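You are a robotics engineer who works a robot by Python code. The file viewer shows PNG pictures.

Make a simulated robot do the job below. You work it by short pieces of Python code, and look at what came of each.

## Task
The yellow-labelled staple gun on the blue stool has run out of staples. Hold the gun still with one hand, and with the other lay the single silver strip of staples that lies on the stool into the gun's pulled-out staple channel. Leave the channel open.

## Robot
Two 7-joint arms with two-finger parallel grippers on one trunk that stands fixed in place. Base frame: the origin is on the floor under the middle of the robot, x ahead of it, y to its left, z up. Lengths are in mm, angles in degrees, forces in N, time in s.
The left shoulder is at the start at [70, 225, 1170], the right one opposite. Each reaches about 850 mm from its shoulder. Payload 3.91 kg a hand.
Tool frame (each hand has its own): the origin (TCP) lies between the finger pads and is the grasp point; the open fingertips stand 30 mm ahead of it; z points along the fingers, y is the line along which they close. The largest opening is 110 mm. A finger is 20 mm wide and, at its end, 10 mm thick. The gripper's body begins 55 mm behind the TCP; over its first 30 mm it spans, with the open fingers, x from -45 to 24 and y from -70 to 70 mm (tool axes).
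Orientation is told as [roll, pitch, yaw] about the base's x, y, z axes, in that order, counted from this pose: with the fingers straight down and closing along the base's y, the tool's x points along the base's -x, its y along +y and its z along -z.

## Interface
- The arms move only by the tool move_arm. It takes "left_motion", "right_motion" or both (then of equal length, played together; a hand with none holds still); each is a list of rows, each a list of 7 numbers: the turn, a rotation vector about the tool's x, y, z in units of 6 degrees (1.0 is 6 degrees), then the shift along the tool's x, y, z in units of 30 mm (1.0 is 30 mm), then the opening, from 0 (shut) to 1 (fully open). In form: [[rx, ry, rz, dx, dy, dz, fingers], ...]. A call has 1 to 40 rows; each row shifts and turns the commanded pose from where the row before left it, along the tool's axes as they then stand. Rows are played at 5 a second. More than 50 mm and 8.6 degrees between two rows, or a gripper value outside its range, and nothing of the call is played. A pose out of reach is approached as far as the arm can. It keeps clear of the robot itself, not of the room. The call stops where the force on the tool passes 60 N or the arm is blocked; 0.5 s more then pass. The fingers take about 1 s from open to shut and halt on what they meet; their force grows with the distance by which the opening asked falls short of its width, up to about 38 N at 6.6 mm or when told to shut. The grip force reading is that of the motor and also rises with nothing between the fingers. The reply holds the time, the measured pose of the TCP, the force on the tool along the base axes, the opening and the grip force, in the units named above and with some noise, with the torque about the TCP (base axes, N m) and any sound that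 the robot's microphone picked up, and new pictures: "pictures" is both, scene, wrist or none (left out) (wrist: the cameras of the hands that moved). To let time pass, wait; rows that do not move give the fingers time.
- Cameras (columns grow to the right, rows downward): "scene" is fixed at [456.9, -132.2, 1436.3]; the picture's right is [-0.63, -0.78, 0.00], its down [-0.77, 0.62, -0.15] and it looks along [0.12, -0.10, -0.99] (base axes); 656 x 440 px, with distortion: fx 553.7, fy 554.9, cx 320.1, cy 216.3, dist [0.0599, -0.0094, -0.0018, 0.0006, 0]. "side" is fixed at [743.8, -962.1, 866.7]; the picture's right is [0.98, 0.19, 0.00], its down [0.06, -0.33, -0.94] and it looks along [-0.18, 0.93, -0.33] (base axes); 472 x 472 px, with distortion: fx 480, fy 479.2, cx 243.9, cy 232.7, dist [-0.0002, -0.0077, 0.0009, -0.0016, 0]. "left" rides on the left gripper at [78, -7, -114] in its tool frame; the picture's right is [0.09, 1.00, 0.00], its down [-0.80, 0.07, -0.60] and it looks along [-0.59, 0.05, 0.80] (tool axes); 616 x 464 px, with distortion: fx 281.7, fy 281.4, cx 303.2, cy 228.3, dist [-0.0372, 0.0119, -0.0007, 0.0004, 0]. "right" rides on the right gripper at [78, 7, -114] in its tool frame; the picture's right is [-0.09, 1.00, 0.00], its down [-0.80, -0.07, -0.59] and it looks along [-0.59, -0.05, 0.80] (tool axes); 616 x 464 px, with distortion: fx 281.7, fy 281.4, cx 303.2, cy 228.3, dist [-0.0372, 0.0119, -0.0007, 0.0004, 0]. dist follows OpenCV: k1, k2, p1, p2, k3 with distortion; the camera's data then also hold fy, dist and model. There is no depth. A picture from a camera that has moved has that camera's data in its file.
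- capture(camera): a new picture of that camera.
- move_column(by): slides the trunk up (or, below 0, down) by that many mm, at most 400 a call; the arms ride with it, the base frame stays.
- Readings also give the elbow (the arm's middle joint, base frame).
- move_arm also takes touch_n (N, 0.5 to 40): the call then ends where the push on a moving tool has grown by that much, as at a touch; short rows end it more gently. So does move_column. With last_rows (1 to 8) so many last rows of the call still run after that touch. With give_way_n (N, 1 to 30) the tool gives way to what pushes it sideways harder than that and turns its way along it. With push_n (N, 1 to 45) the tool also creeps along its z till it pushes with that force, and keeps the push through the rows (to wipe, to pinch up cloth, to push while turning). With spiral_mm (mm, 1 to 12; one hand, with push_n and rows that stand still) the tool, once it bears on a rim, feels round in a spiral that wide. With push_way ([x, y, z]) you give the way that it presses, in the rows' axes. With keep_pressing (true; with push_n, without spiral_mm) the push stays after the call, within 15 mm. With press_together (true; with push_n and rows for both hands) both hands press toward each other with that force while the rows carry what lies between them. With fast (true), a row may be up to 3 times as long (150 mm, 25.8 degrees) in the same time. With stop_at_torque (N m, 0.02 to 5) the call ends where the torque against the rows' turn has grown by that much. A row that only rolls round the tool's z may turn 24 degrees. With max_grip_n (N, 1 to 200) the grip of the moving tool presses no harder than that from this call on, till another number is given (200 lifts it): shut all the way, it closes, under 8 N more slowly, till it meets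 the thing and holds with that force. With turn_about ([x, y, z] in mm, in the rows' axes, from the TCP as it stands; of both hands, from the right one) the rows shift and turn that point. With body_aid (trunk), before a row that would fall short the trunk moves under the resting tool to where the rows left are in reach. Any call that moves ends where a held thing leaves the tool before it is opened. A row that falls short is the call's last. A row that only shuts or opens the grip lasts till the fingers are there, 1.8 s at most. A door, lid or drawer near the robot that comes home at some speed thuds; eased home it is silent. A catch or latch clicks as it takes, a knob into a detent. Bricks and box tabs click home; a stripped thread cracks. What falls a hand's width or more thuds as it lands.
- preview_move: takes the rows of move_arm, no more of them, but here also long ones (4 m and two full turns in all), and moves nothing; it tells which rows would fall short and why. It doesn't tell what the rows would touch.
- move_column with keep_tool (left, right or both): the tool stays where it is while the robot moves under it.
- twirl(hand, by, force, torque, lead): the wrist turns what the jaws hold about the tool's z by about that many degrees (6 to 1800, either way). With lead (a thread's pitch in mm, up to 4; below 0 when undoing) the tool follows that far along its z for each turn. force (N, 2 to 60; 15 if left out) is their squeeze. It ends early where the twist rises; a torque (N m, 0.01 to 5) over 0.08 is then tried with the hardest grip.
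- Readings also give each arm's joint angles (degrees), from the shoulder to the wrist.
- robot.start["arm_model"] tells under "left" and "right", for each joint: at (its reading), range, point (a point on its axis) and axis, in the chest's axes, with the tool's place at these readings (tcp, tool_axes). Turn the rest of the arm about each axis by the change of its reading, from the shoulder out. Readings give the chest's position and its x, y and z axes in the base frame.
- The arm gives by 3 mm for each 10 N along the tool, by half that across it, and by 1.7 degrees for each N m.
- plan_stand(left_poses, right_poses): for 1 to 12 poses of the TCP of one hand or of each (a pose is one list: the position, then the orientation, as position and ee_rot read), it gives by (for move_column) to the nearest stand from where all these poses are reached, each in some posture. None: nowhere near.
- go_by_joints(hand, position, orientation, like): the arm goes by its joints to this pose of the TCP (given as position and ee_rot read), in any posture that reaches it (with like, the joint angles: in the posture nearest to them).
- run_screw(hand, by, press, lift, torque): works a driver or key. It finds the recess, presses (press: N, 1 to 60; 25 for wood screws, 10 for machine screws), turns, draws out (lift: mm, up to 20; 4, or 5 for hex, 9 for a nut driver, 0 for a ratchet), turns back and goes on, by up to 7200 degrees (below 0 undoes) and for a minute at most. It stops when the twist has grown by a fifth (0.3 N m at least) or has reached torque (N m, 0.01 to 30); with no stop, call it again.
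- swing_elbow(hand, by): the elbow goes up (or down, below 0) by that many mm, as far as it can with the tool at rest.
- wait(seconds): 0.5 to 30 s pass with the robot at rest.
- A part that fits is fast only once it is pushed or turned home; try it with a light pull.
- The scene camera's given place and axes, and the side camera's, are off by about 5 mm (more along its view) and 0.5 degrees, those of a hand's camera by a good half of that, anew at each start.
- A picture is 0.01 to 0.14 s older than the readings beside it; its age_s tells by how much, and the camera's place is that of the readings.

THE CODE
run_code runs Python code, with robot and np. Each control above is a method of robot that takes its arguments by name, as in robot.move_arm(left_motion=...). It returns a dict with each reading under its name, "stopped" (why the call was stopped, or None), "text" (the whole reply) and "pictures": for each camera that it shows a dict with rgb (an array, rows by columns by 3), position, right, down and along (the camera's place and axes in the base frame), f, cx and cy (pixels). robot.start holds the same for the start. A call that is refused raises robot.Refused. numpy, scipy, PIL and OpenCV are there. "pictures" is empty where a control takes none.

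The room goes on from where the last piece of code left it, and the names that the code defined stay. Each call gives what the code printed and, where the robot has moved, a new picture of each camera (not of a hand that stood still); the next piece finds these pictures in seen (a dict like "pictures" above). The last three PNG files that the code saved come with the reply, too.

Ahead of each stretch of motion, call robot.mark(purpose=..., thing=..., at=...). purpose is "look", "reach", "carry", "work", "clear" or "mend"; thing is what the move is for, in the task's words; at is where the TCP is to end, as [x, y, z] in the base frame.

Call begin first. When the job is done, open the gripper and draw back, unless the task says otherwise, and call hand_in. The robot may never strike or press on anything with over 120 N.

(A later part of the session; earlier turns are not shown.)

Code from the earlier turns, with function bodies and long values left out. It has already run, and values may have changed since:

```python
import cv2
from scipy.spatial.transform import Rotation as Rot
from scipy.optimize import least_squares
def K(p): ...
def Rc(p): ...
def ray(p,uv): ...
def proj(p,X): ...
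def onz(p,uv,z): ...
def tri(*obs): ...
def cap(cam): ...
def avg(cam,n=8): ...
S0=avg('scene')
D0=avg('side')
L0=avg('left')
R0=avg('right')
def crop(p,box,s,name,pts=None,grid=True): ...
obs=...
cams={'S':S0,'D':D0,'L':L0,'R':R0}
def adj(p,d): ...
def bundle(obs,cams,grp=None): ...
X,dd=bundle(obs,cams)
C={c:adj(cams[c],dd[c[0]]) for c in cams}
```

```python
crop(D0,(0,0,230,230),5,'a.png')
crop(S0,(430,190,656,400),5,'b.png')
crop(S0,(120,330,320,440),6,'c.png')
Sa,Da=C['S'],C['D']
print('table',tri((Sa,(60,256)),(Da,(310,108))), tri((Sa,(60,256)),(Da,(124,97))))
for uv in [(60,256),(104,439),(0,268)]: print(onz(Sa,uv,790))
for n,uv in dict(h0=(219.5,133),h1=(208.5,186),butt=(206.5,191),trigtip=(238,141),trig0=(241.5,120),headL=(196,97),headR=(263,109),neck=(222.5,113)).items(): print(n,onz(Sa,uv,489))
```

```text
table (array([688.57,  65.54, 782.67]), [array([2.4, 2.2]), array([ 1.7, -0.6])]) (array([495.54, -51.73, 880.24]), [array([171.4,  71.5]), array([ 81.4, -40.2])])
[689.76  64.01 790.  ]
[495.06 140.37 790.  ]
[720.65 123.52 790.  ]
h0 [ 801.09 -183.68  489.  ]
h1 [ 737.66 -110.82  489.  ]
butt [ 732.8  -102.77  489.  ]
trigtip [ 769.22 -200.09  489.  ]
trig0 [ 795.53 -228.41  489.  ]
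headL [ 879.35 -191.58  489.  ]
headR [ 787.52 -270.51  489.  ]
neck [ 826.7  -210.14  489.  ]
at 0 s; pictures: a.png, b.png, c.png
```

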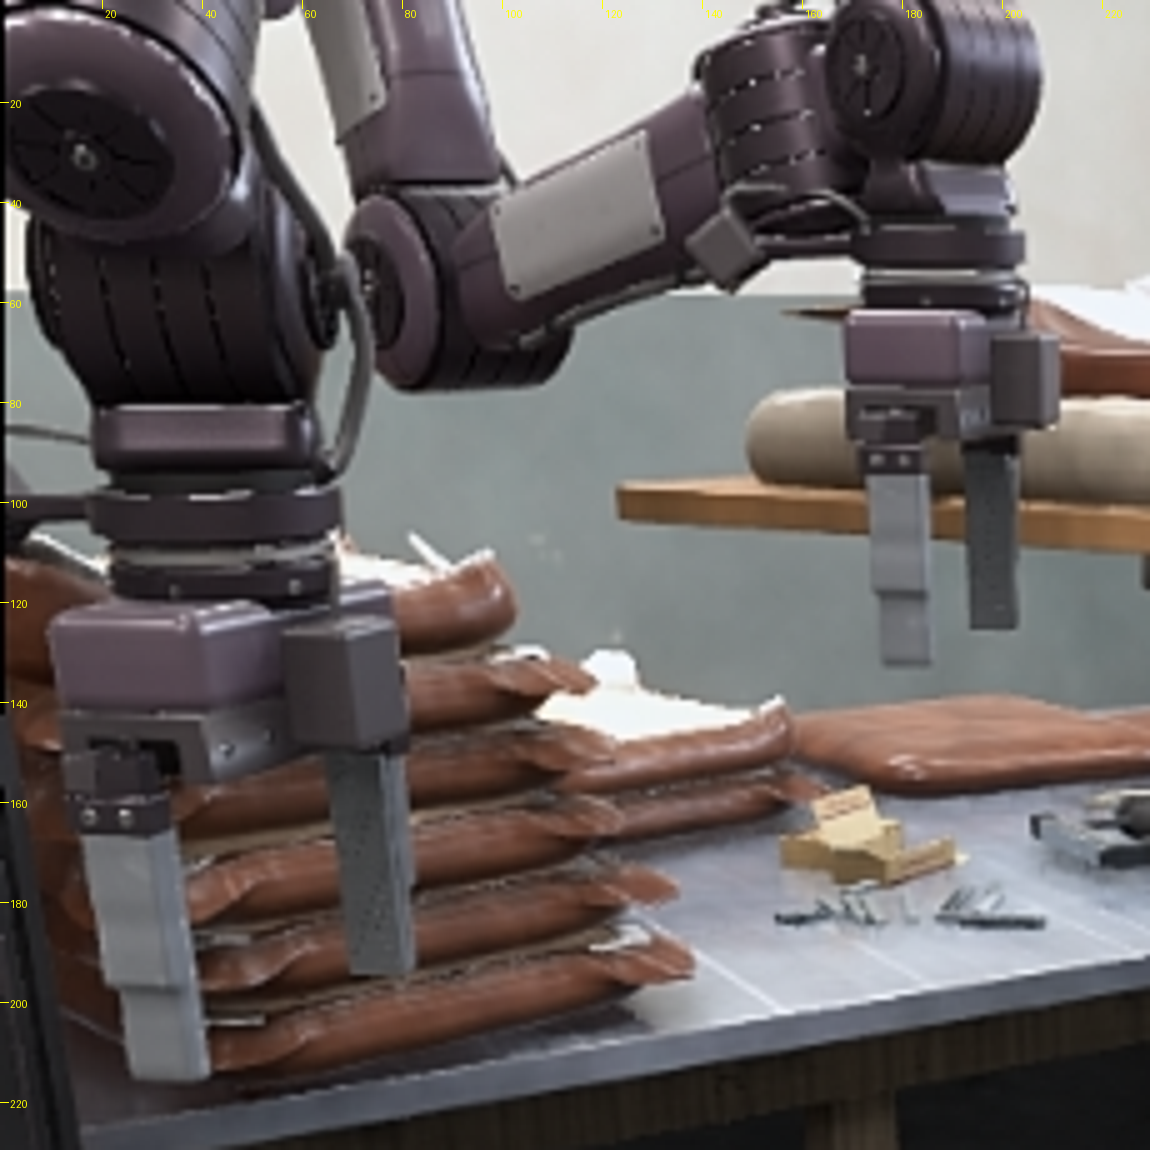

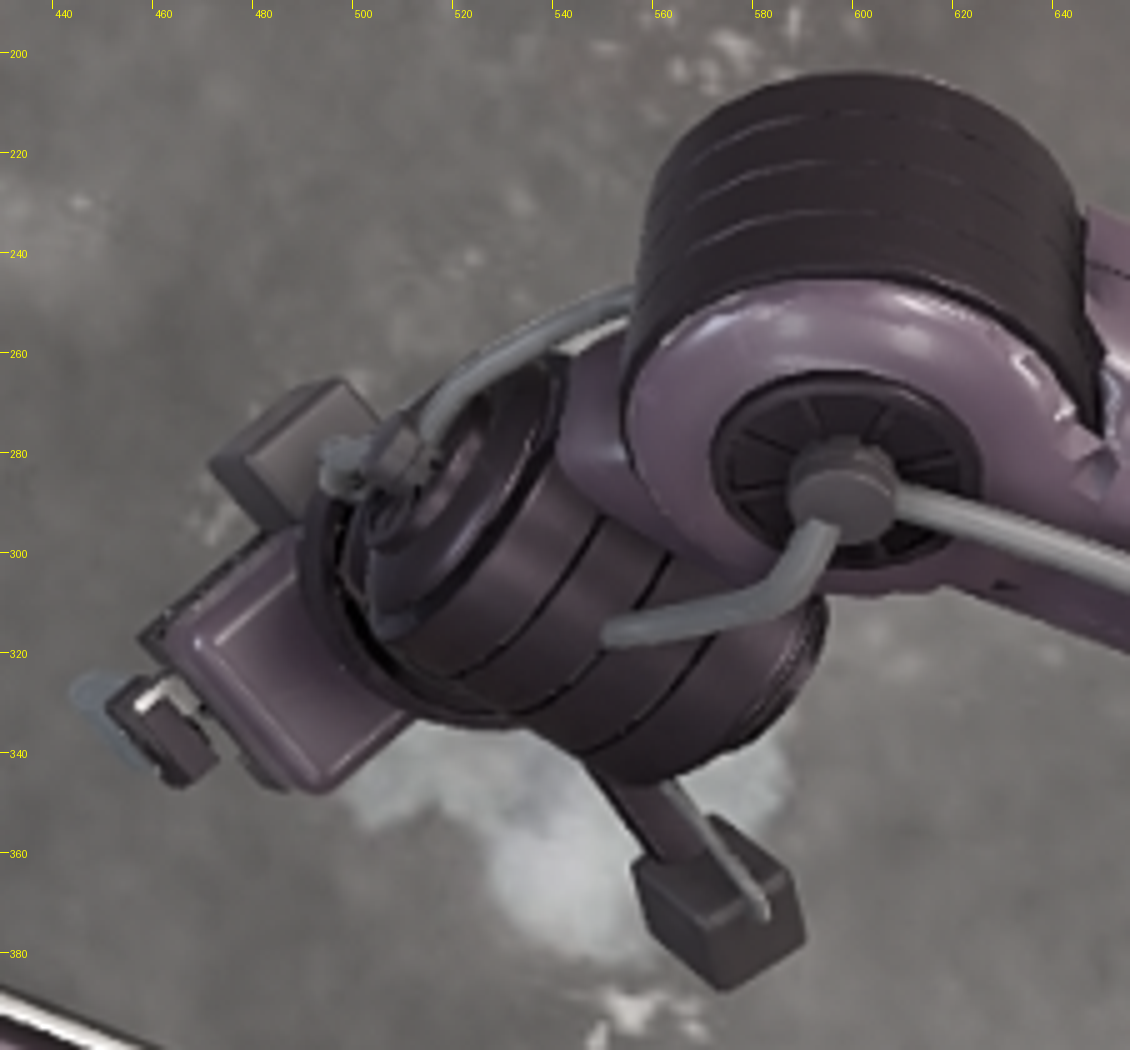

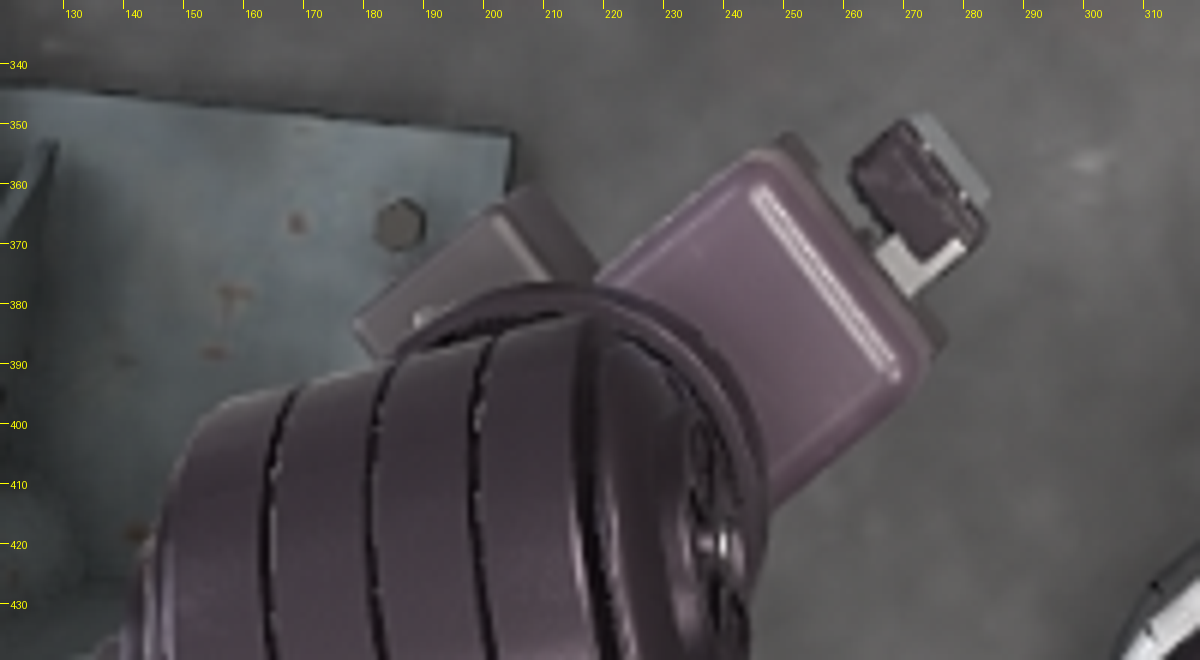

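```python
# table edge plane (scene) x side ray
o,d1=ray(Sa,(66,262)); _,d2=ray(Sa,(104,439)); n=np.cross(d1,d2)
for uv in [(123,96.5),(310,108)]:
    o2,d=ray(Da,uv); t=(o-o2)@n/(d@n); print('table corner',o2+t*d)
print(onz(Da,(399,94),785))
print('stool corners',[onz(Sa,uv,450) for uv in [(222,42),(396,70),(380,263),(181,230)]])
print('stack',[onz(Sa,uv,600) for uv in [(90,237),(112,60)]], onz(Sa,(400,385),300))
AM=robot.start['arm_model']
CH0=np.array(robot.start['chest position']); CA=np.array(robot.start['chest axes']).T
def fk(h,q,dz=0):
    m=AM[h]; R=np.eye(3); t=np.zeros(3); pts=[];axs=[]
    for i in range(7):
        p=np.array(m['point'][i]); a=np.array(m['axis'][i]); a=a/np.linalg.norm(a)
        pts.append(R@p+t); axs.append(R@a)
        Ri=cv2.Rodrigues(a*np.radians(q[i]-m['at'][i]))[0]
        t=R@(p-Ri@p)+t; R=R@Ri
    tcp=R@np.array(m['tcp'])+t; T=R@np.array(m['tool_axes']).T
    c=CH0+[0,0,dz]
    return CA@tcp+c,CA@T,np.array(pts)@CA.T+c,np.array(axs)@CA.T
print(fk('left',robot.start['left_joint angles']))
R00=np.diag([-1.,1,-1])
def Rof(e): return Rot.from_euler('xyz',e,degrees=True).as_matrix()@R00
def eof(R): return Rot.from_matrix(R@R00.T).as_euler('xyz',degrees=True)
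av=X['r6']-X['r1']; av[2]=0; av/=np.linalg.norm(av); bv=np.array([av[1],-av[0],0]); zv=np.array([0,0,1.])
wc=(X['wL']+X['wR'])/2
O=wc+av*((X['p2']-wc)@av); O[2]=0
G=np.array([av,bv,zv]); 
def g(P): return (np.array(P)-O)@G.T
def ug(p): return O+np.array(p)@G
print(av,bv,O)
for n in X: print(n,g(X[n]))
for n,uv in dict(h0L=(210.5,131),h0R=(228.5,135),h1L=(199,183),h1R=(218,186),trigtip=(238,141.5),strutA=(240,182.5),strutB=(239,190),push=(251.6,266.3)).items(): print(n,g(onz(Sa,uv,489)))
```

```text
table corner [176.24 276.7  784.73]
table corner [685.26  64.27 781.45]
[914.05 546.47 785.  ]
stool corners [array([ 951.4 , -297.04,  450.  ]), array([ 703.76, -515.59,  450.  ]), array([ 446.98, -261.65,  450.  ]), array([716.2 , -23.37, 450.  ])]
stack [array([753.68,  71.48, 600.  ]), array([ 959.76, -118.76,  600.  ])] [ 237.78 -157.6   300.  ]
(array([440.56,  10.77, 766.95]), array([[-1., -0.,  0.],
       [-0.,  1., -0.],
       [-0., -0., -1.]]), array([[  69.4 ,  154.3 , 1169.18],
       [  69.4 ,  224.3 , 1169.2 ],
       [  85.15,  217.62, 1080.84],
       [ 138.49,  191.39,  878.46],
       [ 375.29,   42.53,  936.5 ],
       [ 440.18,   11.07,  956.95],
       [ 440.33,   10.93,  901.95]]), array([[ 0.  , -1.  ,  0.  ],
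       [ 0.98, -0.  ,  0.18],
       [-0.17,  0.07,  0.98],
       [-0.53, -0.85, -0.03],
       [-0.25,  0.12,  0.96],
       [-0.44, -0.9 ,  0.  ],
       [-0.  ,  0.  ,  1.  ]]))
[-0.64  0.77  0.  ] [0.77 0.64 0.  ] [ 660.57 -179.06    0.  ]
boxA [-254.16  -11.11  494.37]
boxB [-259.62  -75.32  494.74]
boxC [-143.74  -82.86  492.81]
boxD [-138.44  -19.31  494.32]
sFL [-143.49 -124.79  472.26]
sFR [-150.37 -132.47  471.96]
sNR [ -61.47 -200.24  471.85]
sNL [ -54.43 -192.29  472.02]
r1 [-133.85   12.78  498.08]
r2 [-109.85   12.78  498.02]
r3 [-86.    12.61 498.19]
r4 [-62.02  12.87 498.74]
r5 [-38.16  12.32 498.13]
r6 [-14.21  12.78 497.84]
sl1 [-131.1    -1.37  497.48]
sl2 [-24.02  -1.99 497.98]
p1 [-146.18   -8.95  496.95]
p2 [  0.    -8.54 496.98]
p3 [ -0.44  15.46 496.76]
p4 [-144.87   15.75  497.55]
wR [143.92  -8.05 494.6 ]
wL [143.5    8.05 494.61]
coup [ 58.98 101.98 493.01]
h0L [-94.09 121.16 489.  ]
h0R [-93.18  88.58 489.  ]
h1L [  0.95 120.21 489.  ]
h1R [ -0.24  86.78 489.  ]
trigtip [-84.91  69.7  489.  ]
strutA [-13.69  50.67 489.  ]
strutB [ -0.37  49.54 489.  ]
push [124.65   0.25 489.  ]
at 0 s; pictures: none, as the robot has not moved
```

```python
def Lpose(a,th,ph=0,ahead=18,b=104.3,z=488,back=0):
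    th=np.radians(th);ph=np.radians(ph)
    up=np.cos(ph)*zv+np.sin(ph)*bv
    w=np.sin(th)*av+np.cos(th)*up
    zt=-w; yt=np.cos(ph)*bv-np.sin(ph)*zv; xt=np.cross(yt,zt)
    return ug([a,b,z])+w*(ahead+back),np.array([xt,yt,zt]).T
def Rpose(P,dirv,th=0,ahead=30):
    th=np.radians(th); w=np.sin(th)*dirv+np.cos(th)*zv
    zt=-w; yt=np.array([dirv[1],-dirv[0],0]); xt=np.cross(yt,zt)
    return np.array(P)+w*ahead,np.array([xt,yt,zt]).T
def pl(p): return [float(v) for v in np.r_[p[0],eof(p[1])]]
sN=(X['sNL']+X['sNR'])/2; sF=(X['sFL']+X['sFR'])/2; sc=(sN+sF)/2; sd=sN-sF; print(np.linalg.norm(sd)); sd[2]=0; sd/=np.linalg.norm(sd)
Rpick=Rpose([sc[0],sc[1],467],sd); Rplace=Rpose(ug([62,0,496]),av)
print(pl(Rpick),pl(Rplace))
print(robot.plan_stand(right_poses=[pl(Rpick),pl(Rplace)]))
for th in (40,45,50,55,60,65):
    for ph in (0,-10):
        p=Lpose(-45,th,ph)
        r=robot.plan_stand(left_poses=[pl(p)],right_poses=[pl(Rpick),pl(Rplace)])
        print(th,ph,np.round(pl(p),1),r.get('text') if isinstance(r,dict) else r)
```

```text
111.76971015423688
[601.5881588804916, -361.82977299557905, 497.0, 0.0, 0.0, -12.885241683763432] [620.822776792146, -131.48331724740262, 526.0, 0.0, 0.0, -50.122707090626335]
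{'stopped': None, 'text': 'by: -300.0', 'by': -300.0, 'pictures': {}}
40 0 [ 762.  -137.8  501.8    0.   -40.   -50.1] by: None
40 -10 [ 760.2 -139.4  501.6   13.   -39.3  -58.4] by: None
45 0 [ 761.3 -137.   500.7    0.   -45.   -50.1] by: None
45 -10 [ 759.6 -138.4  500.5   14.   -44.1  -60. ] by: None
50 0 [ 760.6 -136.1  499.6    0.   -50.   -50.1] by: None
50 -10 [ 759.1 -137.4  499.4   15.3  -49.   -61.8] by: None
55 0 [ 760.  -135.4  498.3    0.   -55.   -50.1] by: None
55 -10 [ 758.6 -136.6  498.2   17.1  -53.8  -64.1] by: None
60 0 [ 759.5 -134.8  497.     0.   -60.   -50.1] by: None
60 -10 [ 758.3 -135.8  496.9   19.4  -58.5  -66.9] by: None
65 0 [ 759.  -134.2  495.6   -0.   -65.   -50.1] by: None
65 -10 [ 758.  -135.1  495.5   22.6  -63.2  -70.5] by: None
at 0 s; pictures: scene, side
```

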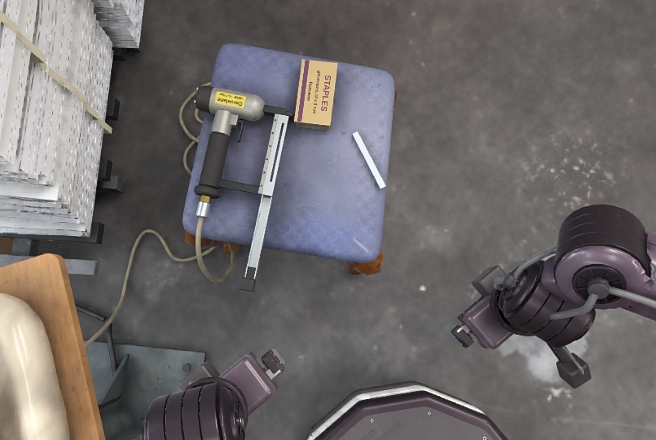

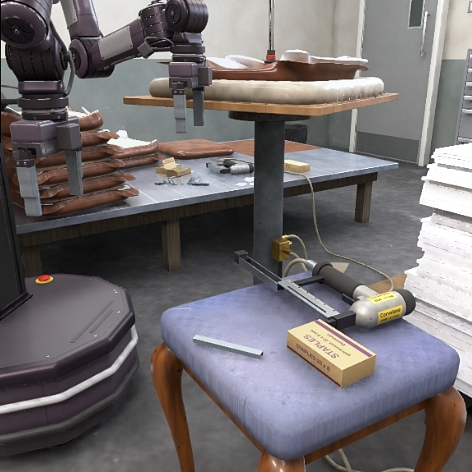

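```python
def ik(h,pose,dz,q0,w0=0.01,margin=2):
    rg=np.array(AM[h]['range']); lo=rg[:,0]+margin; hi=rg[:,1]-margin
    q0=np.clip(np.array(q0,float),lo+.01,hi-.01)
    def res(q):
        p,R,_,_=fk(h,q,dz)
        return np.r_[p-pose[0],300*cv2.Rodrigues(R@pose[1].T)[0].ravel(),w0*(q-q0)]
    s=least_squares(res,q0,bounds=(lo,hi),max_nfev=100)
    return s.x,np.linalg.norm(s.fun[:3]),np.degrees(np.linalg.norm(s.fun[3:6])/300)
qL0=robot.start['left_joint angles'];qR0=robot.start['right_joint angles']
for th in (45,55,65,75):
  for dz in (-400,-500,-600):
    q,e,er=ik('left',Lpose(-45,th),dz,[60,-15,-30,40,0,-50,20])
    print(th,dz,q.round(0),round(e,1),round(er,1),fk('left',q,dz)[2][3].round())
```

```text
45 -400 [ 75. -21.   7.   4. -16. -39. -21.] 11.9 0.9 [346. 119. 714.]
45 -500 [ 84. -21.   7.   4. -21. -47. -13.] 2.3 0.2 [351. 119. 660.]
45 -600 [ 93. -21.  12.   4. -21. -55. -10.] 4.4 0.4 [349. 121. 605.]
55 -400 [ 69. -21.  14.   9. -17. -34. -28.] 0.0 0.0 [340. 122. 686.]
55 -500 [ 68. -19.  -1.  28. -31. -44.  -2.] 0.0 0.0 [339. 126. 581.]
55 -600 [ 79. -19.   1.  26. -37. -50.   7.] 0.0 0.0 [352. 128. 533.]
65 -400 [ 66. -16. -12.  12. -31. -13.  -2.] 0.0 0.0 [339. 139. 668.]
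65 -500 [ 59. -20.   3.  37. -31. -38.  -7.] 0.0 0.0 [322. 124. 541.]
65 -600 [ 69. -17.  -3.  39. -39. -42.  10.] 0.0 0.0 [344. 136. 484.]
75 -400 [ 63. -12. -34.  16. -27.   8.  16.] 0.0 0.0 [335. 150. 651.]
75 -500 [ 57. -12. -15.  39. -34. -17.   9.] 0.0 0.0 [325. 157. 525.]
75 -600 [ 62. -15.  -7.  45. -38. -30.  12.] 0.0 0.0 [335. 146. 452.]
at 0 s; pictures: none, as the robot has not moved
```

```python
for a in (-45,-25,5):
  print(a,[(th,robot.plan_stand(left_poses=[pl(Lpose(a,th))])['by']) for th in (35,45,55,65,75,85)])
def rows_to(cur,tgt,op):
    dR=cur[1].T@tgt[1]; rv=np.degrees(Rot.from_matrix(dR).as_rotvec())/6
    return [float(v) for v in np.r_[rv,cur[1].T@(tgt[0]-cur[0])/30,op]]
curL=(np.array(robot.start['left_position']),Rof(robot.start['left_ee_rot']))
curR=(np.array(robot.start['right_position']),Rof(robot.start['right_ee_rot']))
r=robot.preview_move(left_motion=[rows_to(curL,Lpose(-45,60),.6)])
print(r)
```

```text
-45 [(35, None), (45, None), (55, None), (65, -600.0), (75, -600.0), (85, -600.0)]
-25 [(35, None), (45, None), (55, -500.0), (65, -600.0), (75, -600.0), (85, -600.0)]
5 [(35, None), (45, -500.0), (55, -500.0), (65, -600.0), (75, -600.0), (85, -600.0)]
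{'stopped': None, 'text': 'left hand would fall short: row 1 (row 1: the arm is stretched; short by 196.0 mm and 35.0 degrees; the last pose is in reach with the trunk moved by -400.0 mm; with body_aid the robot looks for a place from which the rows are in reach)', 'left hand would fall short': 'row 1 (row 1: the arm is stretched; short by 196.0 mm and 35.0 degrees; the last pose is in reach with the trunk moved by -400.0 mm; with body_aid the robot looks for a place from which the rows are in reach)', 'pictures': {}}
at 0 s; pictures: scene, side
```

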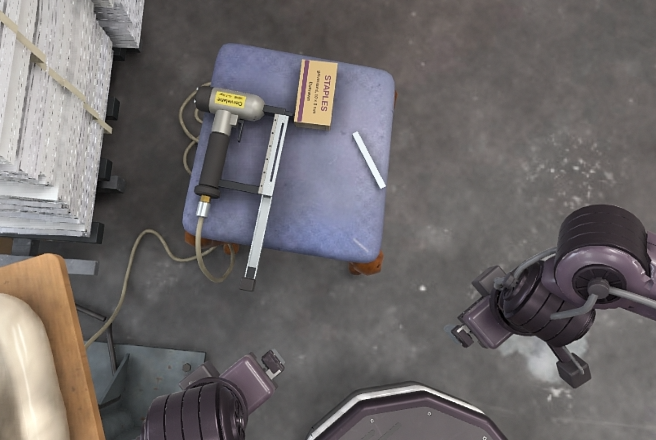

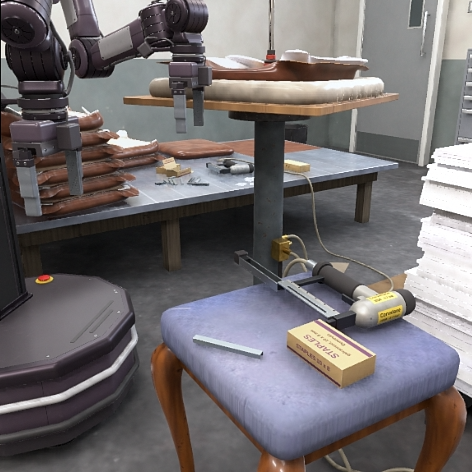

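```python
from scipy.spatial.transform import Slerp
from scipy.spatial import cKDTree
def interp(p0,p1,s):
    rv=Rot.from_matrix(p0[1].T@p1[1]).as_rotvec()
    return p0[0]+(p1[0]-p0[0])*s,p0[1]@Rot.from_rotvec(rv*s).as_matrix()
def boxpts(x,y,z,st=5):
    a=[np.linspace(v[0],v[1],max(2,int(abs(v[1]-v[0])/st)+1)) for v in (x,y,z)]
    return np.array(np.meshgrid(*a)).reshape(3,-1).T
def cyl(p0,p1,r,st=8):
    p0=np.array(p0,float);p1=np.array(p1,float);d=p1-p0;L=np.linalg.norm(d);d/=L
    u=np.cross(d,[.3,.5,.81]);u/=np.linalg.norm(u);v=np.cross(d,u)
    t=np.linspace(0,2*np.pi,36);ring=np.outer(np.cos(t),u)+np.outer(np.sin(t),v)
    out=[p0+d*s+r*ring for s in np.linspace(0,L,int(L/st)+2)]+[p+k*r*ring for p in(p0,p1) for k in(.1,.4,.7)]
    return np.vstack(out)
def body(h,q,dz,gap):
    p,R,P,A=fk(h,q,dz); sy=-7 if h=='left' else 7
    parts={'fing':np.vstack([boxpts((-10,10),(s*gap/2,s*(gap/2+14)),(-62,30)) for s in(1,-1)]),
     'body':np.vstack([boxpts((-24,24),(-57,57),(-100,-55)),boxpts((-45,-22),(-20,20),(-95,-55))]),
     'fl':cyl([0,0,-100],[0,0,-150],36),'cam':np.vstack([boxpts((70,106),(sy-16,sy+16),(-145,-106)),boxpts((30,80),(sy-8,sy+8),(-135,-118))])}
    parts={k:v@R.T+p for k,v in parts.items()}
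    parts['j6']=cyl(P[5]-A[5]*45,P[5]+A[5]*45,42); parts['j5']=cyl(P[4]-A[4]*48,P[4]+A[4]*48,45)
    parts['fore']=cyl(P[3],P[4],42); parts['elb']=cyl(P[3]-A[3]*55,P[3]+A[3]*55,50); parts['up']=cyl(P[1],P[3],48)
    return parts
def clear(a,b):
    out=[]
    for k,v in a.items():
        T=cKDTree(v)
        for m,w in b.items(): out.append((round(float(T.query(w)[0].min())),k,m))
    return sorted(out)[:3]
te=np.array([685-176,64-277,0.]);te/=np.linalg.norm(te);tn=np.array([-te[1],te[0],0])
table={'table':boxpts((0,552),(0,120),(760,787),8)@np.array([te,tn,zv])+[176,277,0]}
def sim(h,q,p0,p1,dz0,dz1,n=8):
    for s in np.linspace(0,1,n+1)[1:]:
        q,e,er=ik(h,interp(p0,p1,s),dz0+(dz1-dz0)*s,q)
    print(h,dz1,q.round(),round(e,1),round(er,1),'elbow',fk(h,q,dz1)[2][3].round(),clear(body(h,q,dz1,60),table)[0] if h=='left' else '')
    return q
LG=Lpose(-45,58,z=492)
LA=(np.array([630.,-105,790]),LG[1]); RA=(np.array([555.,-351,670]),Rpick[1])
dn=lambda p,d:(p[0]+[0,0,d],p[1])
q=sim('left',qL0,curL,LA,0,0); q=sim('left',q,LA,dn(LA,-110),0,-110);q=sim('left',q,dn(LA,-110),dn(LA,-210),-110,-210); q=sim('left',q,dn(LA,-210),dn(LA,-210),-210,-480); qLf=sim('left',q,dn(LA,-210),LG,-480,-480)
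q=sim('right',qR0,curR,RA,0,0); q=sim('right',q,RA,RA,0,-210);q=sim('right',q,RA,RA,-210,-480); q=sim('right',q,RA,Rpick,-480,-480); qRf=sim('right',q,Rpick,Rplace,-480,-480)
for th in (52,55,58,62,66):
    ql,e,er=ik('left',Lpose(-45,th,z=492),-480,qLf)
    print(th,ql.round(),round(e,1),clear(body('left',ql,-480,33),body('right',qRf,-480,20)))
```

```text
left 0 [ 22. -16.  -7.  64. -29. -38. -14.] 0.0 0.0 elbow [195. 137. 910.] (61, 'j5', 'table')
left -110 [ 22. -16.  -7.  64. -29. -38. -14.] 0.0 0.0 elbow [195. 137. 800.] (29, 'j5', 'table')
left -210 [ 22. -16.  -7.  64. -29. -38. -14.] 0.0 0.0 elbow [195. 137. 700.] (54, 'j5', 'table')
left -480 [ 42. -20.  -3.  82. -60. -66.  28.] 0.0 0.0 elbow [274. 120. 495.] (59, 'j5', 'table')
left -480 [ 63. -20.   2.  31. -29. -43.  -8.] 0.0 0.0 elbow [330. 123. 580.] (82, 'up', 'table')
right 0 [ 42.  28. -26.  41. -71. -50.  82.] 0.0 0.0 elbow [ 262. -361.  982.] 
right -210 [  29.    7.   13.   85.    0. -113.   -2.] 15.4 2.5 elbow [ 232. -268.  710.] 
right -480 [ 102.   10.  -19.    4.   48. -113.  -46.] 116.1 0.1 elbow [ 356. -271.  768.] 
right -480 [  85.    9.  -22.    4.   82. -113.  -77.] 37.4 4.3 elbow [ 368. -263.  682.] 
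right -480 [  87.  -15.  -23.    4.   82. -113.  -15.] 35.3 1.9 elbow [ 357. -138.  695.] 
52 [ 70. -20.   2.  23. -27. -46.  -7.] 0.0 [(1, 'body', 'body'), (1, 'body', 'fing'), (1, 'fl', 'body')]
55 [ 66. -20.   2.  28. -28. -44.  -7.] 0.0 [(0, 'body', 'body'), (1, 'body', 'fing'), (1, 'fl', 'body')]
58 [ 63. -20.   2.  31. -29. -43.  -8.] 0.0 [(1, 'body', 'body'), (1, 'body', 'fing'), (1, 'fl', 'body')]
62 [ 60. -20.   3.  34. -30. -39.  -9.] 0.0 [(1, 'body', 'body'), (1, 'body', 'fing'), (1, 'fl', 'body')]
66 [ 58. -20.   4.  36. -31. -36. -10.] 0.0 [(0, 'body', 'fing'), (1, 'body', 'body'), (1, 'fl', 'body')]
at 0 s; pictures: none, as the robot has not moved
```

```python
rng=np.random.default_rng(0)
def marg(h,q):
    rg=np.array(AM[h]['range']); return np.min(np.minimum(q-rg[:,0],rg[:,1]-q))
def sols(h,pose,dz,n=14):
    out=[]
    for i in range(n):
        q0=[rng.uniform(40,110),rng.uniform(-10,80),rng.uniform(-100,30),50,rng.uniform(-80,20),rng.uniform(-110,0),rng.uniform(-50,120)]
        q,e,er=ik(h,pose,dz,q0,margin=0.5)
        if e<.5 and er<.3: out.append(q)
    return sorted(out,key=lambda q:-marg(h,q))
for dz in (-400,-440,-480):
  for th in (0,15):
    for nm,pose in (('pick',Rpose([sc[0],sc[1],467],sd,th)),('pre',Rpose([sc[0],sc[1],540],sd,th)),('place',Rpose(ug([62,0,520]),av,th))):
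        s=sols('right',pose,dz,10)
        print(dz,th,nm,len(s),[(q.round(),fk('right',q,dz)[2][3].round()) for q in s[:1]])
print(robot.plan_stand(left_poses=[pl(Lpose(-25,55))],right_poses=[pl(Rpick),pl(Rplace)])['by'])
```

```text
-400 0 pick 8 [(array([  41.,    9.,   12.,   73.,   -3., -114.,    1.]), array([ 276., -276.,  557.]))]
-400 0 pre 4 [(array([ 116.,   33., -135.,   60.,  -75.,   34.,  126.]), array([ 309., -375.,  872.]))]
-400 0 place 0 []
-400 15 pick 10 [(array([  30.,    7.,   13.,   89.,   -0., -104.,   -2.]), array([ 233., -266.,  520.]))]
-400 15 pre 10 [(array([ 104.,   52., -102.,   79.,  -80.,   -1.,  129.]), array([ 262., -452.,  814.]))]
-400 15 place 0 []
-440 0 pick 1 [(array([ 104.,   37., -115.,   55.,  -83.,   18.,  119.]), array([ 315., -391.,  782.]))]
-440 0 pre 1 [(array([ 117.,   32., -131.,   55.,  -83.,   33.,  120.]), array([ 309., -371.,  839.]))]
-440 0 place 0 []
-440 15 pick 10 [(array([  33.,    7.,   14.,   90.,   -3., -110.,    0.]), array([ 249., -267.,  492.]))]
-440 15 pre 4 [(array([ 110.,   51., -103.,   78.,  -83.,    2.,  129.]), array([ 262., -447.,  794.]))]
-440 15 place 1 [(array([ 112.,    9., -118.,   63.,  -82.,   16., -169.]), array([ 349., -254.,  835.]))]
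-480 0 pick 1 [(array([ 112.,   35., -123.,   55.,  -83.,   26.,  120.]), array([ 312., -382.,  774.]))]
-480 0 pre 1 [(array([ 123.,   27., -139.,   53.,  -83.,   42.,  118.]), array([ 305., -352.,  826.]))]
-480 0 place 0 []
-480 15 pick 10 [(array([  38.,    7.,   14.,   91.,   -6., -114.,    2.]), array([ 267., -268.,  467.]))]
-480 15 pre 5 [(array([ 120.,   48., -112.,   77.,  -83.,    9.,  129.]), array([ 258., -438.,  789.]))]
-480 15 place 0 []
None
at 0 s; pictures: scene, side
```

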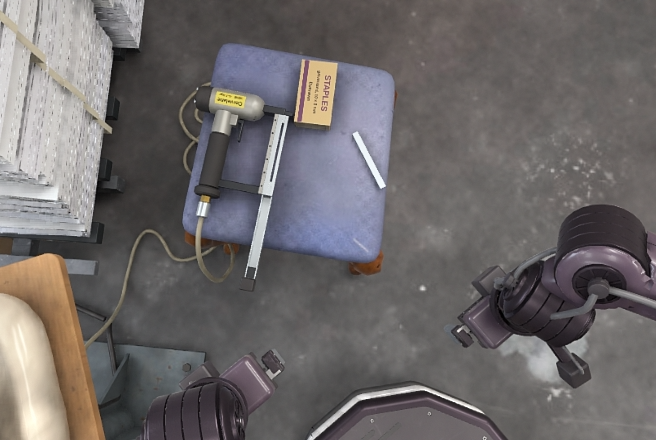

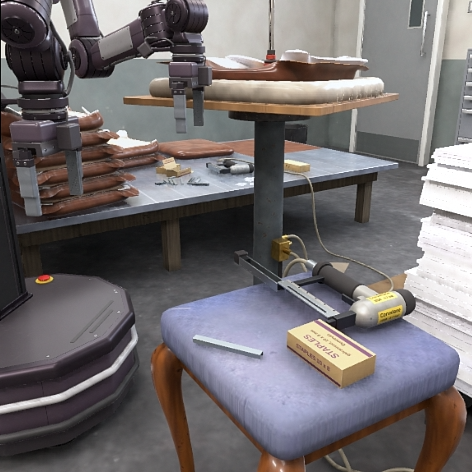

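```python
def Ltip(a,z,th,ph=0,back=0): return Lpose(a,th,ph,ahead=30,z=z,back=back)
def prev(Ls=None,Rs=None,dz=0,cl=None,cr=None,ol=.3,orr=.1):
    kw={}
    for nm,ps,c,o in(('left_motion',Ls,cl or curL,ol),('right_motion',Rs,cr or curR,orr)):
        if ps is None: continue
        rows=[]
        for p in ps:
            p=dn(p,-dz); rows.append(rows_to(c,p,o)); c=p
        kw[nm]=rows
    return robot.preview_move(**kw)['text']
import time
t0=time.time()
for dz in (-330,-360,-390):
    for th,a in ((55,-39),(60,-43),(65,-50),(70,-61)):
        print(dz,th,prev([Ltip(a,491,th,back=80),Ltip(a,491,th)],dz=dz)[:150])
    for th in (-15,0,15):
        print(dz,'R',th,prev(None,[Rpose([sc[0],sc[1],540],sd,th),Rpose([sc[0],sc[1],467],sd,th),Rpose([sc[0],sc[1],520],sd,th),Rpose(ug([62,0,520]),av,th),Rpose(ug([62,0,496]),av,th)],dz=dz)[:400])
print(time.time()-t0)
```

```text
-330 55 left hand would fall short: row 1, 2 (row 1: the arm would meet the robot's body; short by 225.0 mm and 55.0 degrees; another posture of the arm reach
-330 60 left hand would fall short: row 1, 2 (row 1: the arm would meet the robot's body; short by 216.0 mm and 56.0 degrees; another posture of the arm reach
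-330 65 left hand would fall short: row 1, 2 (row 1: the arm would meet the robot's body; short by 198.0 mm and 53.0 degrees; the last pose is in reach with t
-330 70 left hand would fall short: row 2 (row 2: the arm is stretched; short by 26.0 mm and 0.0 degrees; the last pose is in reach with the trunk moved by -5
-330 R -15 right hand would fall short: row 1, 2, 3, 4 (row 1: joint 3, 5 at its end (1 is at the shoulder); short by 25.0 mm and 1.0 degrees; another posture of the arm reaches the last pose; with body_aid the robot looks for a place from which the rows are in reach)
-330 R 0 right hand would fall short: row 4 (row 4: joint 5, 7 at its end (1 is at the shoulder); short by 18.0 mm and 3.0 degrees; another posture of the arm reaches the last pose; with body_aid the robot looks for a place from which the rows are in reach)
-330 R 15 right hand would fall short: row 4, 5 (row 4: joint 5, 7 at its end (1 is at the shoulder); short by 67.0 mm and 10.0 degrees; another posture of the arm reaches the last pose; with body_aid the robot looks for a place from which the rows are in reach)
-360 55 left hand would fall short: row 1, 2 (row 1: the arm would meet the robot's body; short by 238.0 mm and 56.0 degrees; another posture of the arm reach
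-360 60 left hand would fall short: row 1, 2 (row 1: the arm would meet the robot's body; short by 228.0 mm and 57.0 degrees; another posture of the arm reach
-360 65 left hand would fall short: row 1, 2 (row 1: the arm would meet the robot's body; short by 220.0 mm and 57.0 degrees; another posture of the arm reach
-360 70 left hand would fall short: row 2 (row 2: the arm is stretched; short by 7.0 mm and 0.0 degrees; the last pose is in reach with the trunk moved by -50
-360 R -15 right hand would fall short: row 1, 2, 3, 4 (row 1: joint 3, 5 at its end (1 is at the shoulder); short by 29.0 mm and 2.0 degrees; another posture of the arm reaches the last pose; with body_aid the robot looks for a place from which the rows are in reach)
-360 R 0 right hand would fall short: row 4, 5 (row 4: joint 5, 7 at its end (1 is at the shoulder); short by 27.0 mm and 4.0 degrees; another posture of the arm reaches the last pose; with body_aid the robot looks for a place from which the rows are in reach)
-360 R 15 right hand would fall short: row 4, 5 (row 4: joint 5, 7 at its end (1 is at the shoulder); short by 75.0 mm and 12.0 degrees; another posture of the arm reaches the last pose; with body_aid the robot looks for a place from which the rows are in reach)
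-390 55 left hand would fall short: row 1, 2 (row 1: the arm would meet the robot's body; short by 252.0 mm and 57.0 degrees; another posture of the arm reach
-390 60 left hand would fall short: row 1, 2 (row 1: the arm would meet the robot's body; short by 241.0 mm and 57.0 degrees; another posture of the arm reach
-390 65 left hand would fall short: row 1, 2 (row 1: the arm would meet the robot's body; short by 234.0 mm and 58.0 degrees; another posture of the arm reach
-390 70 left hand would fall short: row 1, 2 (row 1: the arm would meet the robot's body; short by 231.0 mm and 60.0 degrees; another posture of the arm reach
-390 R -15 right hand would fall short: row 1, 2, 3, 4 (row 1: joint 3, 5 at its end (1 is at the shoulder); short by 34.0 mm and 2.0 degrees; another posture of the arm reaches the last pose; with body_aid the robot looks for a place from which the rows are in reach)
-390 R 0 right hand would fall short: row 4, 5 (row 4: joint 5, 7 at its end (1 is at the shoulder); short by 31.0 mm and 5.0 degrees; another posture of the arm reaches the last pose; with body_aid the robot looks for a place from which the rows are in reach)
-390 R 15 right hand would fall short: row 4, 5 (row 4: joint 5, 7 at its end (1 is at the shoulder); short by 81.0 mm and 13.0 degrees; another posture of the arm reaches the last pose; with body_aid the robot looks for a place from which the rows are in reach)
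16.37954807281494
at 0 s; pictures: scene, side
```

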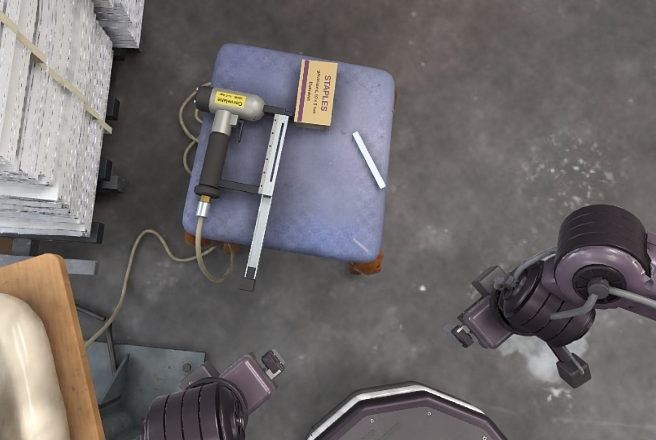

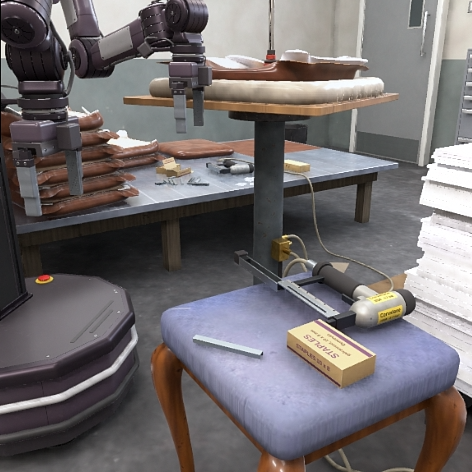

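```python
def Lway(dz): return (np.array([540,-40,830+dz]),Rof([0,-35,-12]))
for dz in (-350,-370,-400):
    for th,a in ((45,-34),(50,-36),(55,-39),(60,-43),(65,-50)):
        print(dz,th,prev([Lway(dz),Ltip(a,491,th,back=60),Ltip(a,491,th)],dz=dz)[:130])
    for th in (-10,0,10):
      for aa in (62,):
        pk=Rpose([sc[0],sc[1],520],sd,th); pc=Rpose(ug([aa,0,530]),-av,th)
        print(dz,'R',th,prev(None,[Rpose([sc[0],sc[1],540],sd,th),Rpose([sc[0],sc[1],467],sd,th),pk,interp(pk,pc,.5),pc,Rpose(ug([aa,0,496]),-av,th)],dz=dz)[:200])
```

```text
-350 45 left hand would fall short: row 3 (row 3: the arm would meet the robot's body; short by 4.0 mm and 0.0 degrees; another posture of
-350 50 every row is in reach
-350 55 every row is in reach
-350 60 every row is in reach
-350 65 left hand would fall short: row 3 (row 3: the arm is stretched; short by 7.0 mm and 0.0 degrees; another posture of the arm reache
-350 R -10 every row is in reach
-350 R 0 every row is in reach
-350 R 10 every row is in reach
-370 45 every row is in reach
-370 50 every row is in reach
-370 55 every row is in reach
-370 60 every row is in reach
-370 65 every row is in reach
-370 R -10 every row is in reach
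-370 R 0 every row is in reach
-370 R 10 every row is in reach
-400 45 every row is in reach
-400 50 every row is in reach
-400 55 every row is in reach
-400 60 every row is in reach
-400 65 every row is in reach
-400 R -10 right hand would fall short: row 1, 3 (row 1: joint 3, 5 at its end (1 is at the shoulder); short by 8.0 mm and 1.0 degrees; another posture of the arm reaches the last pose; with body_aid the robot l
-400 R 0 every row is in reach
-400 R 10 every row is in reach
at 0 s; pictures: scene, side
```

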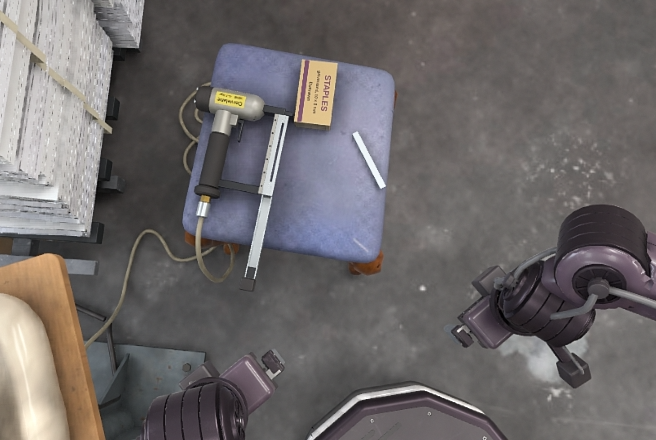

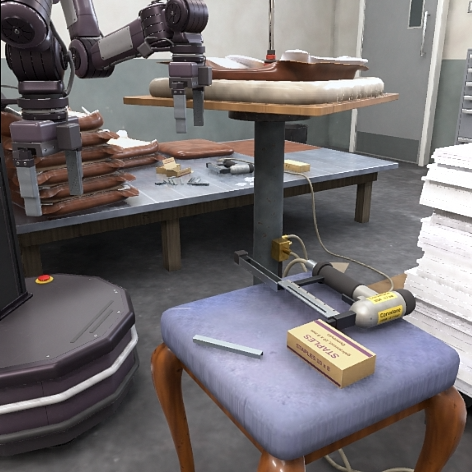

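```python
dz=-385
def chain(h,q,poses,dz,n=5):
    for p0,p1 in zip(poses[:-1],poses[1:]):
        for s in np.linspace(0,1,n+1)[1:]: q,e,er=ik(h,interp(p0,p1,s),dz,q)
    return q,round(e,1)
for thl,a in ((50,-37),(56,-41)):
  Lg=Ltip(a,490,thl); ql,e,er=ik('left',Lg,dz,qLf); bl=body('left',ql,dz,33); print('L',ql.round(),e)
  for th in (0,12,20):
    for off in (0,12):
        gp=sc+sd*off
        pre=Rpose([gp[0],gp[1],540],sd,th); pk=Rpose([gp[0],gp[1],520],sd,th); pc=Rpose(ug([62-off,0,525]),-av,th); pf=Rpose(ug([62-off,0,495]),-av,th)
        q0,e0,_=ik('right',pre,dz,[104,52,-112,79,-74,10,129])
        qr,e=chain('right',q0,[pre,pk,pc,pf],dz)
        txt=prev([Lway(dz),Ltip(a,490,thl,back=60),Lg,Lg,Lg,Lg],[pre,Rpose([gp[0],gp[1],467],sd,th),pk,interp(pk,pc,.5),pc,pf],dz=dz)
        print(thl,th,off,q0.round(),qr.round(),e,clear(bl,body('right',qr,dz,20))[:2],txt[:170])
```

```text
L [ 62. -21.   6.  23. -20. -43. -20.] 0.001132611812399416
50 0 0 [ 109.   36. -121.   56.  -82.   24.  121.] [ 107.    8. -129.   57.  -67.   34.    9.] 0.0 [(1, 'body', 'body'), (6, 'j6', 'body')] every row is in reach
50 0 12 [ 112.   38. -124.   62.  -80.   24.  124.] [ 107.    7. -132.   55.  -65.   36.    9.] 0.0 [(1, 'body', 'body'), (11, 'fl', 'body')] every row is in reach
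50 12 0 [ 106.   50. -108.   76.  -78.    4.  129.] [ 102.    5. -131.   41.  -72.   49.   -3.] 0.0 [(1, 'body', 'body'), (12, 'fl', 'body')] every row is in reach
50 12 12 [ 106.   52. -107.   80.  -78.    3.  130.] [ 103.    4. -138.   40.  -66.   55.    0.] 0.0 [(1, 'body', 'body'), (13, 'fl', 'body')] every row is in reach
50 20 0 [ 107.   56. -108.   87.  -72.   -4.  133.] [ 101.    3. -144.   37.  -60.   68.    3.] 0.0 [(1, 'body', 'body'), (13, 'fl', 'body')] every row is in reach
50 20 12 [ 107.   58. -107.   90.  -73.   -5.  134.] [  99.    2. -145.   32.  -63.   70.   -1.] 2.5 [(2, 'body', 'body'), (18, 'fl', 'body')] right hand would fall short: row 6 (row 6: joint 3 at its end (1 is at the shoulder); short by 20.0 mm and 0.0 degrees; another posture of the arm reaches the last pose; 
L [ 58. -20.   6.  26. -24. -37. -19.] 0.0008518748962999113
56 0 0 [ 109.   36. -121.   56.  -82.   24.  121.] [ 107.    8. -129.   57.  -67.   34.    9.] 0.0 [(1, 'body', 'body'), (11, 'j6', 'body')] every row is in reach
56 0 12 [ 112.   38. -124.   62.  -80.   24.  124.] [ 107.    7. -132.   55.  -65.   36.    9.] 0.0 [(2, 'body', 'body'), (12, 'fl', 'body')] every row is in reach
56 12 0 [ 106.   50. -108.   76.  -78.    4.  129.] [ 102.    5. -131.   41.  -72.   49.   -3.] 0.0 [(3, 'body', 'body'), (15, 'fl', 'body')] every row is in reach
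56 12 12 [ 106.   52. -107.   80.  -78.    3.  130.] [ 103.    4. -138.   40.  -66.   55.    0.] 0.0 [(3, 'body', 'body'), (17, 'fl', 'body')] every row is in reach
56 20 0 [ 107.   56. -108.   87.  -72.   -4.  133.] [ 101.    3. -144.   37.  -60.   68.    3.] 0.0 [(2, 'body', 'body'), (17, 'fl', 'body')] every row is in reach
56 20 12 [ 107.   58. -107.   90.  -73.   -5.  134.] [  99.    2. -145.   32.  -63.   70.   -1.] 2.5 [(6, 'body', 'body'), (23, 'fl', 'body')] every row is in reach
at 0 s; pictures: scene, side
```

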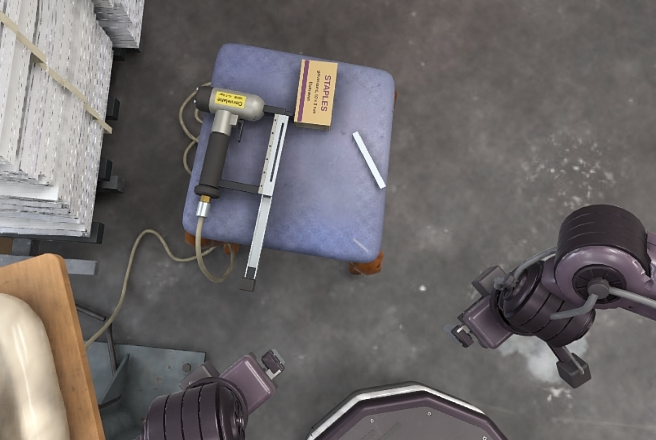

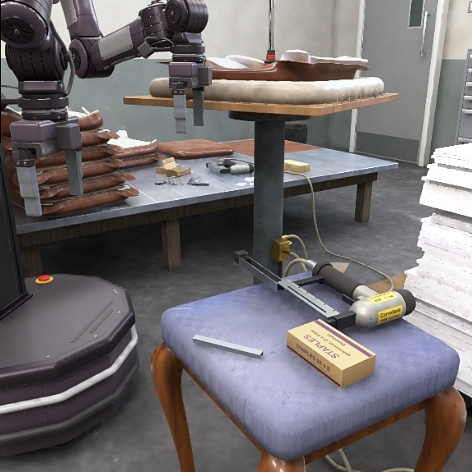

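```python
for uv,h in [((251,351.5),62),((277,386),62),((245,357),100),((271,395),100),((271,349),55),((283.5,366),55)]:
    print('L',onz(Sa,uv,766.3+h)-curL[0])
for uv,h in [((457,316),62),((486,347),62),((465,316),100),((493,346),100)]:
    print('R',onz(Sa,uv,686.5+h)-curR[0])
Lg=Ltip(-41,490,56)
for b in (10,20,30,50,80):
    th=0;gp=sc
    pre=Rpose([gp[0],gp[1],540],sd,th); pk=Rpose([gp[0],gp[1],520],sd,th); pc=Rpose(ug([62,0,525]),-av,th); pf=Rpose(ug([62,b,495]),-av,th)
    print(b,prev([Lway(dz),Ltip(-41,490,56,back=60),Lg,Lg,Lg,Lg],[pre,Rpose([gp[0],gp[1],467],sd,th),pk,interp(pk,pc,.5),pc,pf],dz=dz)[:150])
th=8; pc=Rpose(ug([57,0,495]),-av,th)
for dz in (-380,-400):
  qr,e,_=ik('right',pc,dz,[103,5,-131,45,-70,45,0]); br=body('right',qr,dz,20)
  for thl,a in ((56,-41),(62,-47),(66,-53)):
    for ph in (0,6,12):
        Lg=Ltip(a,490,thl,ph); ql,e,er=ik('left',Lg,dz,qLf)
        print(dz,thl,ph,ql.round(),round(e,1),clear(body('left',ql,dz,33),br)[:2],prev([Lway(dz),Ltip(a,490,thl,ph,back=60),Lg],dz=dz)[:100])
```

```text
L [ 22.4  -54.61  62.  ]
L [-22.59 -54.27  62.  ]
L [ 21.5  -52.23 100.  ]
L [-23.16 -49.98 100.  ]
L [ 10.96 -71.85  55.  ]
L [-11.34 -71.33  55.  ]
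R [23.91 55.34 62.  ]
R [-24.99  52.64  62.  ]
R [ 24.61  54.97 100.  ]
R [-19.96  52.64 100.  ]
10 every row is in reach
20 every row is in reach
30 right hand would fall short: row 6 (row 6: the arm would meet the other arm; short by 11.0 mm and 0.0 degrees; another posture of the arm reaches the 
50 right hand would fall short: row 6 (row 6: the arm would meet the other arm; short by 33.0 mm and 0.0 degrees; another posture of the arm reaches the 
80 right hand would fall short: row 6 (row 6: the arm would meet the other arm; short by 62.0 mm and 0.0 degrees; another posture of the arm reaches the 
-380 56 0 [ 59. -20.   7.  25. -23. -37. -21.] 0.0 [(2, 'body', 'body'), (14, 'fl', 'body')] every row is in reach
-380 56 6 [ 64. -20.  17.  16. -22. -38. -25.] 0.0 [(1, 'body', 'body'), (22, 'fl', 'body')] every row is in reach
-380 56 12 [ 70. -21.  44.   7.  -5. -42. -51.] 0.1 [(7, 'body', 'body'), (30, 'body', 'fing')] every row is in reach
-380 62 0 [ 58. -20.  10.  23. -25. -30. -25.] 0.0 [(9, 'body', 'body'), (19, 'fl', 'body')] every row is in reach
-380 62 6 [ 64. -19.  18.  12. -25. -30. -26.] 0.0 [(4, 'body', 'body'), (25, 'fl', 'body')] every row is in reach
-380 62 12 [ 67. -21.  45.   8. -12. -38. -50.] 0.1 [(8, 'body', 'body'), (29, 'body', 'fing')] every row is in reach
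-380 66 0 [ 61. -19.  12.  16. -26. -23. -27.] 0.0 [(16, 'body', 'body'), (23, 'body', 'fing')] every row is in reach
-380 66 6 [ 65. -20.  34.   9. -20. -29. -43.] 0.0 [(10, 'body', 'body'), (25, 'body', 'fing')] every row is in reach
-380 66 12 [ 69. -21.  66.   5.  -2. -36. -72.] 0.8 [(9, 'body', 'body'), (28, 'body', 'fing')] left hand would fall short: row 3 (row 3: the arm is stretched; short by 5.0 mm and 0.0 degrees; ano
-400 56 0 [ 58. -20.   4.  29. -25. -39. -16.] 0.0 [(2, 'body', 'body'), (14, 'fl', 'body')] every row is in reach
-400 56 6 [ 62. -21.  14.  23. -24. -41. -20.] 0.0 [(1, 'body', 'body'), (22, 'fl', 'body')] every row is in reach
-400 56 12 [ 69. -19.  24.  10. -22. -41. -25.] 0.0 [(8, 'body', 'body'), (30, 'body', 'fing')] every row is in reach
-400 62 0 [ 57. -20.   7.  28. -27. -33. -19.] 0.0 [(9, 'body', 'body'), (19, 'fl', 'body')] every row is in reach
-400 62 6 [ 61. -19.  11.  21. -29. -32. -17.] 0.0 [(4, 'body', 'body'), (25, 'fl', 'body')] every row is in reach
-400 62 12 [ 66. -19.  24.  11. -26. -34. -24.] 0.0 [(8, 'body', 'body'), (29, 'body', 'fing')] every row is in reach
-400 66 0 [ 59. -17.  -0.  23. -30. -22. -12.] 0.0 [(16, 'body', 'body'), (23, 'body', 'fing')] every row is in reach
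-400 66 6 [ 63. -18.  12.  15. -30. -25. -18.] 0.0 [(10, 'body', 'body'), (25, 'body', 'fing')] every row is in reach
-400 66 12 [ 66. -20.  34.   9. -23. -32. -35.] 0.0 [(9, 'body', 'body'), (28, 'body', 'fing')] every row is in reach
at 0 s; pictures: scene, side
```

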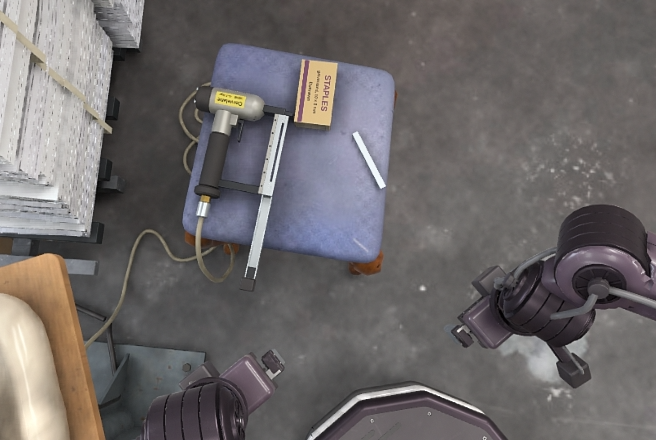

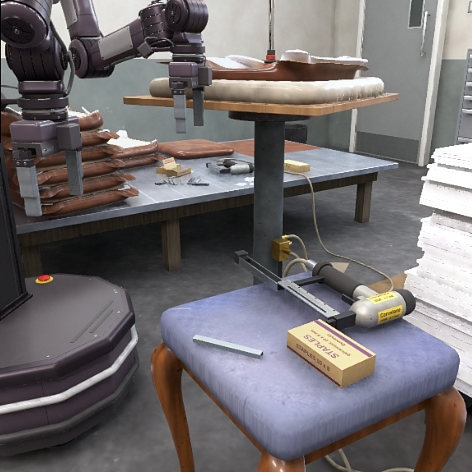

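```python
def ony(p,uv,y):
    o,d=ray(p,uv); return o+d*(y-o[1])/d[1]
for nm,xy,y in [('tip',(908,664),-65),('step',(900,594),-69),('fingtop',(895,474),-71),('railbot',(855,432),-54),('railtop',(900,385),-54),('bodytop',(900,312),-52),('motbot',(1020,428),-18),('mottop',(1020,335),-18),('motfar',(1060,380),-18),('flbot',(940,305),-30),('cam',(730,290),-20),('camtop',(725,205),-20),('camL',(685,240),-20),('j6bot',(960,165),0),('j6R',(1042,80),0),('j6L',(826,80),0)]:
    print(nm,ony(Da,(xy[0]/5-.5,xy[1]/5-.5),9.5+y)-curL[0])
for uv in [(301,259),(295,259.5),(289,264),(284,273)]:
    o,d=ray(Da,uv); t=(102-g(o)[1])/(d@bv); print('hose',g(o+t*d))
for nm,uv,b in [('strut top near',(312,279.3),55),('strut bot',(312,282.3),55)]:
    o,d=ray(Da,uv); t=(-13.5-g(o)[0])/(d@av); print(nm,g(o+t*d))
# handle axis from silhouettes in side view
for uv in [(340,271.3),(335,283.5),(355,281),(345,290)]:
    o,d=ray(Da,uv); o=g(o); d=G@d; d2=d[1:]/np.linalg.norm(d[1:]); t=(104-o[1])/d2[0]; print('handle sil',o[2]+t*d2[1],d2)
```

```text
tip [ -0.27 -65.   -25.39]
step [ -0.96 -69.     1.91]
fingtop [ -0.18 -71.    46.8 ]
railbot [-21.19 -54.    61.2 ]
railtop [ -2.27 -54.    78.6 ]
bodytop [ -1.69 -52.   104.95]
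motbot [ 34.64 -18.    61.72]
mottop [ 35.67 -18.    96.58]
motfar [ 51.37 -18.    79.91]
flbot [  7.35 -30.   107.57]
cam [-82.01 -20.   113.24]
camtop [-81.81 -20.   144.64]
camL [-99.43 -20.   131.88]
j6bot [  8.31   0.   159.41]
j6R [ 42.18   0.   189.41]
j6L [-44.82   0.   190.72]
hose [ 80.36 102.   489.82]
hose [101.34 102.   481.03]
hose [122.67 102.   462.77]
hose [140.6  102.   434.58]
strut top near [-13.5   60.09 491.89]
strut bot [-13.5   60.46 485.7 ]
handle sil 508.38576436083537 [ 0.83 -0.55]
handle sil 478.90436707987675 [ 0.81 -0.58]
handle sil 505.76004495633106 [ 0.83 -0.55]
handle sil 477.7909202808441 [ 0.81 -0.58]
at 0 s; pictures: none, as the robot has not moved
```

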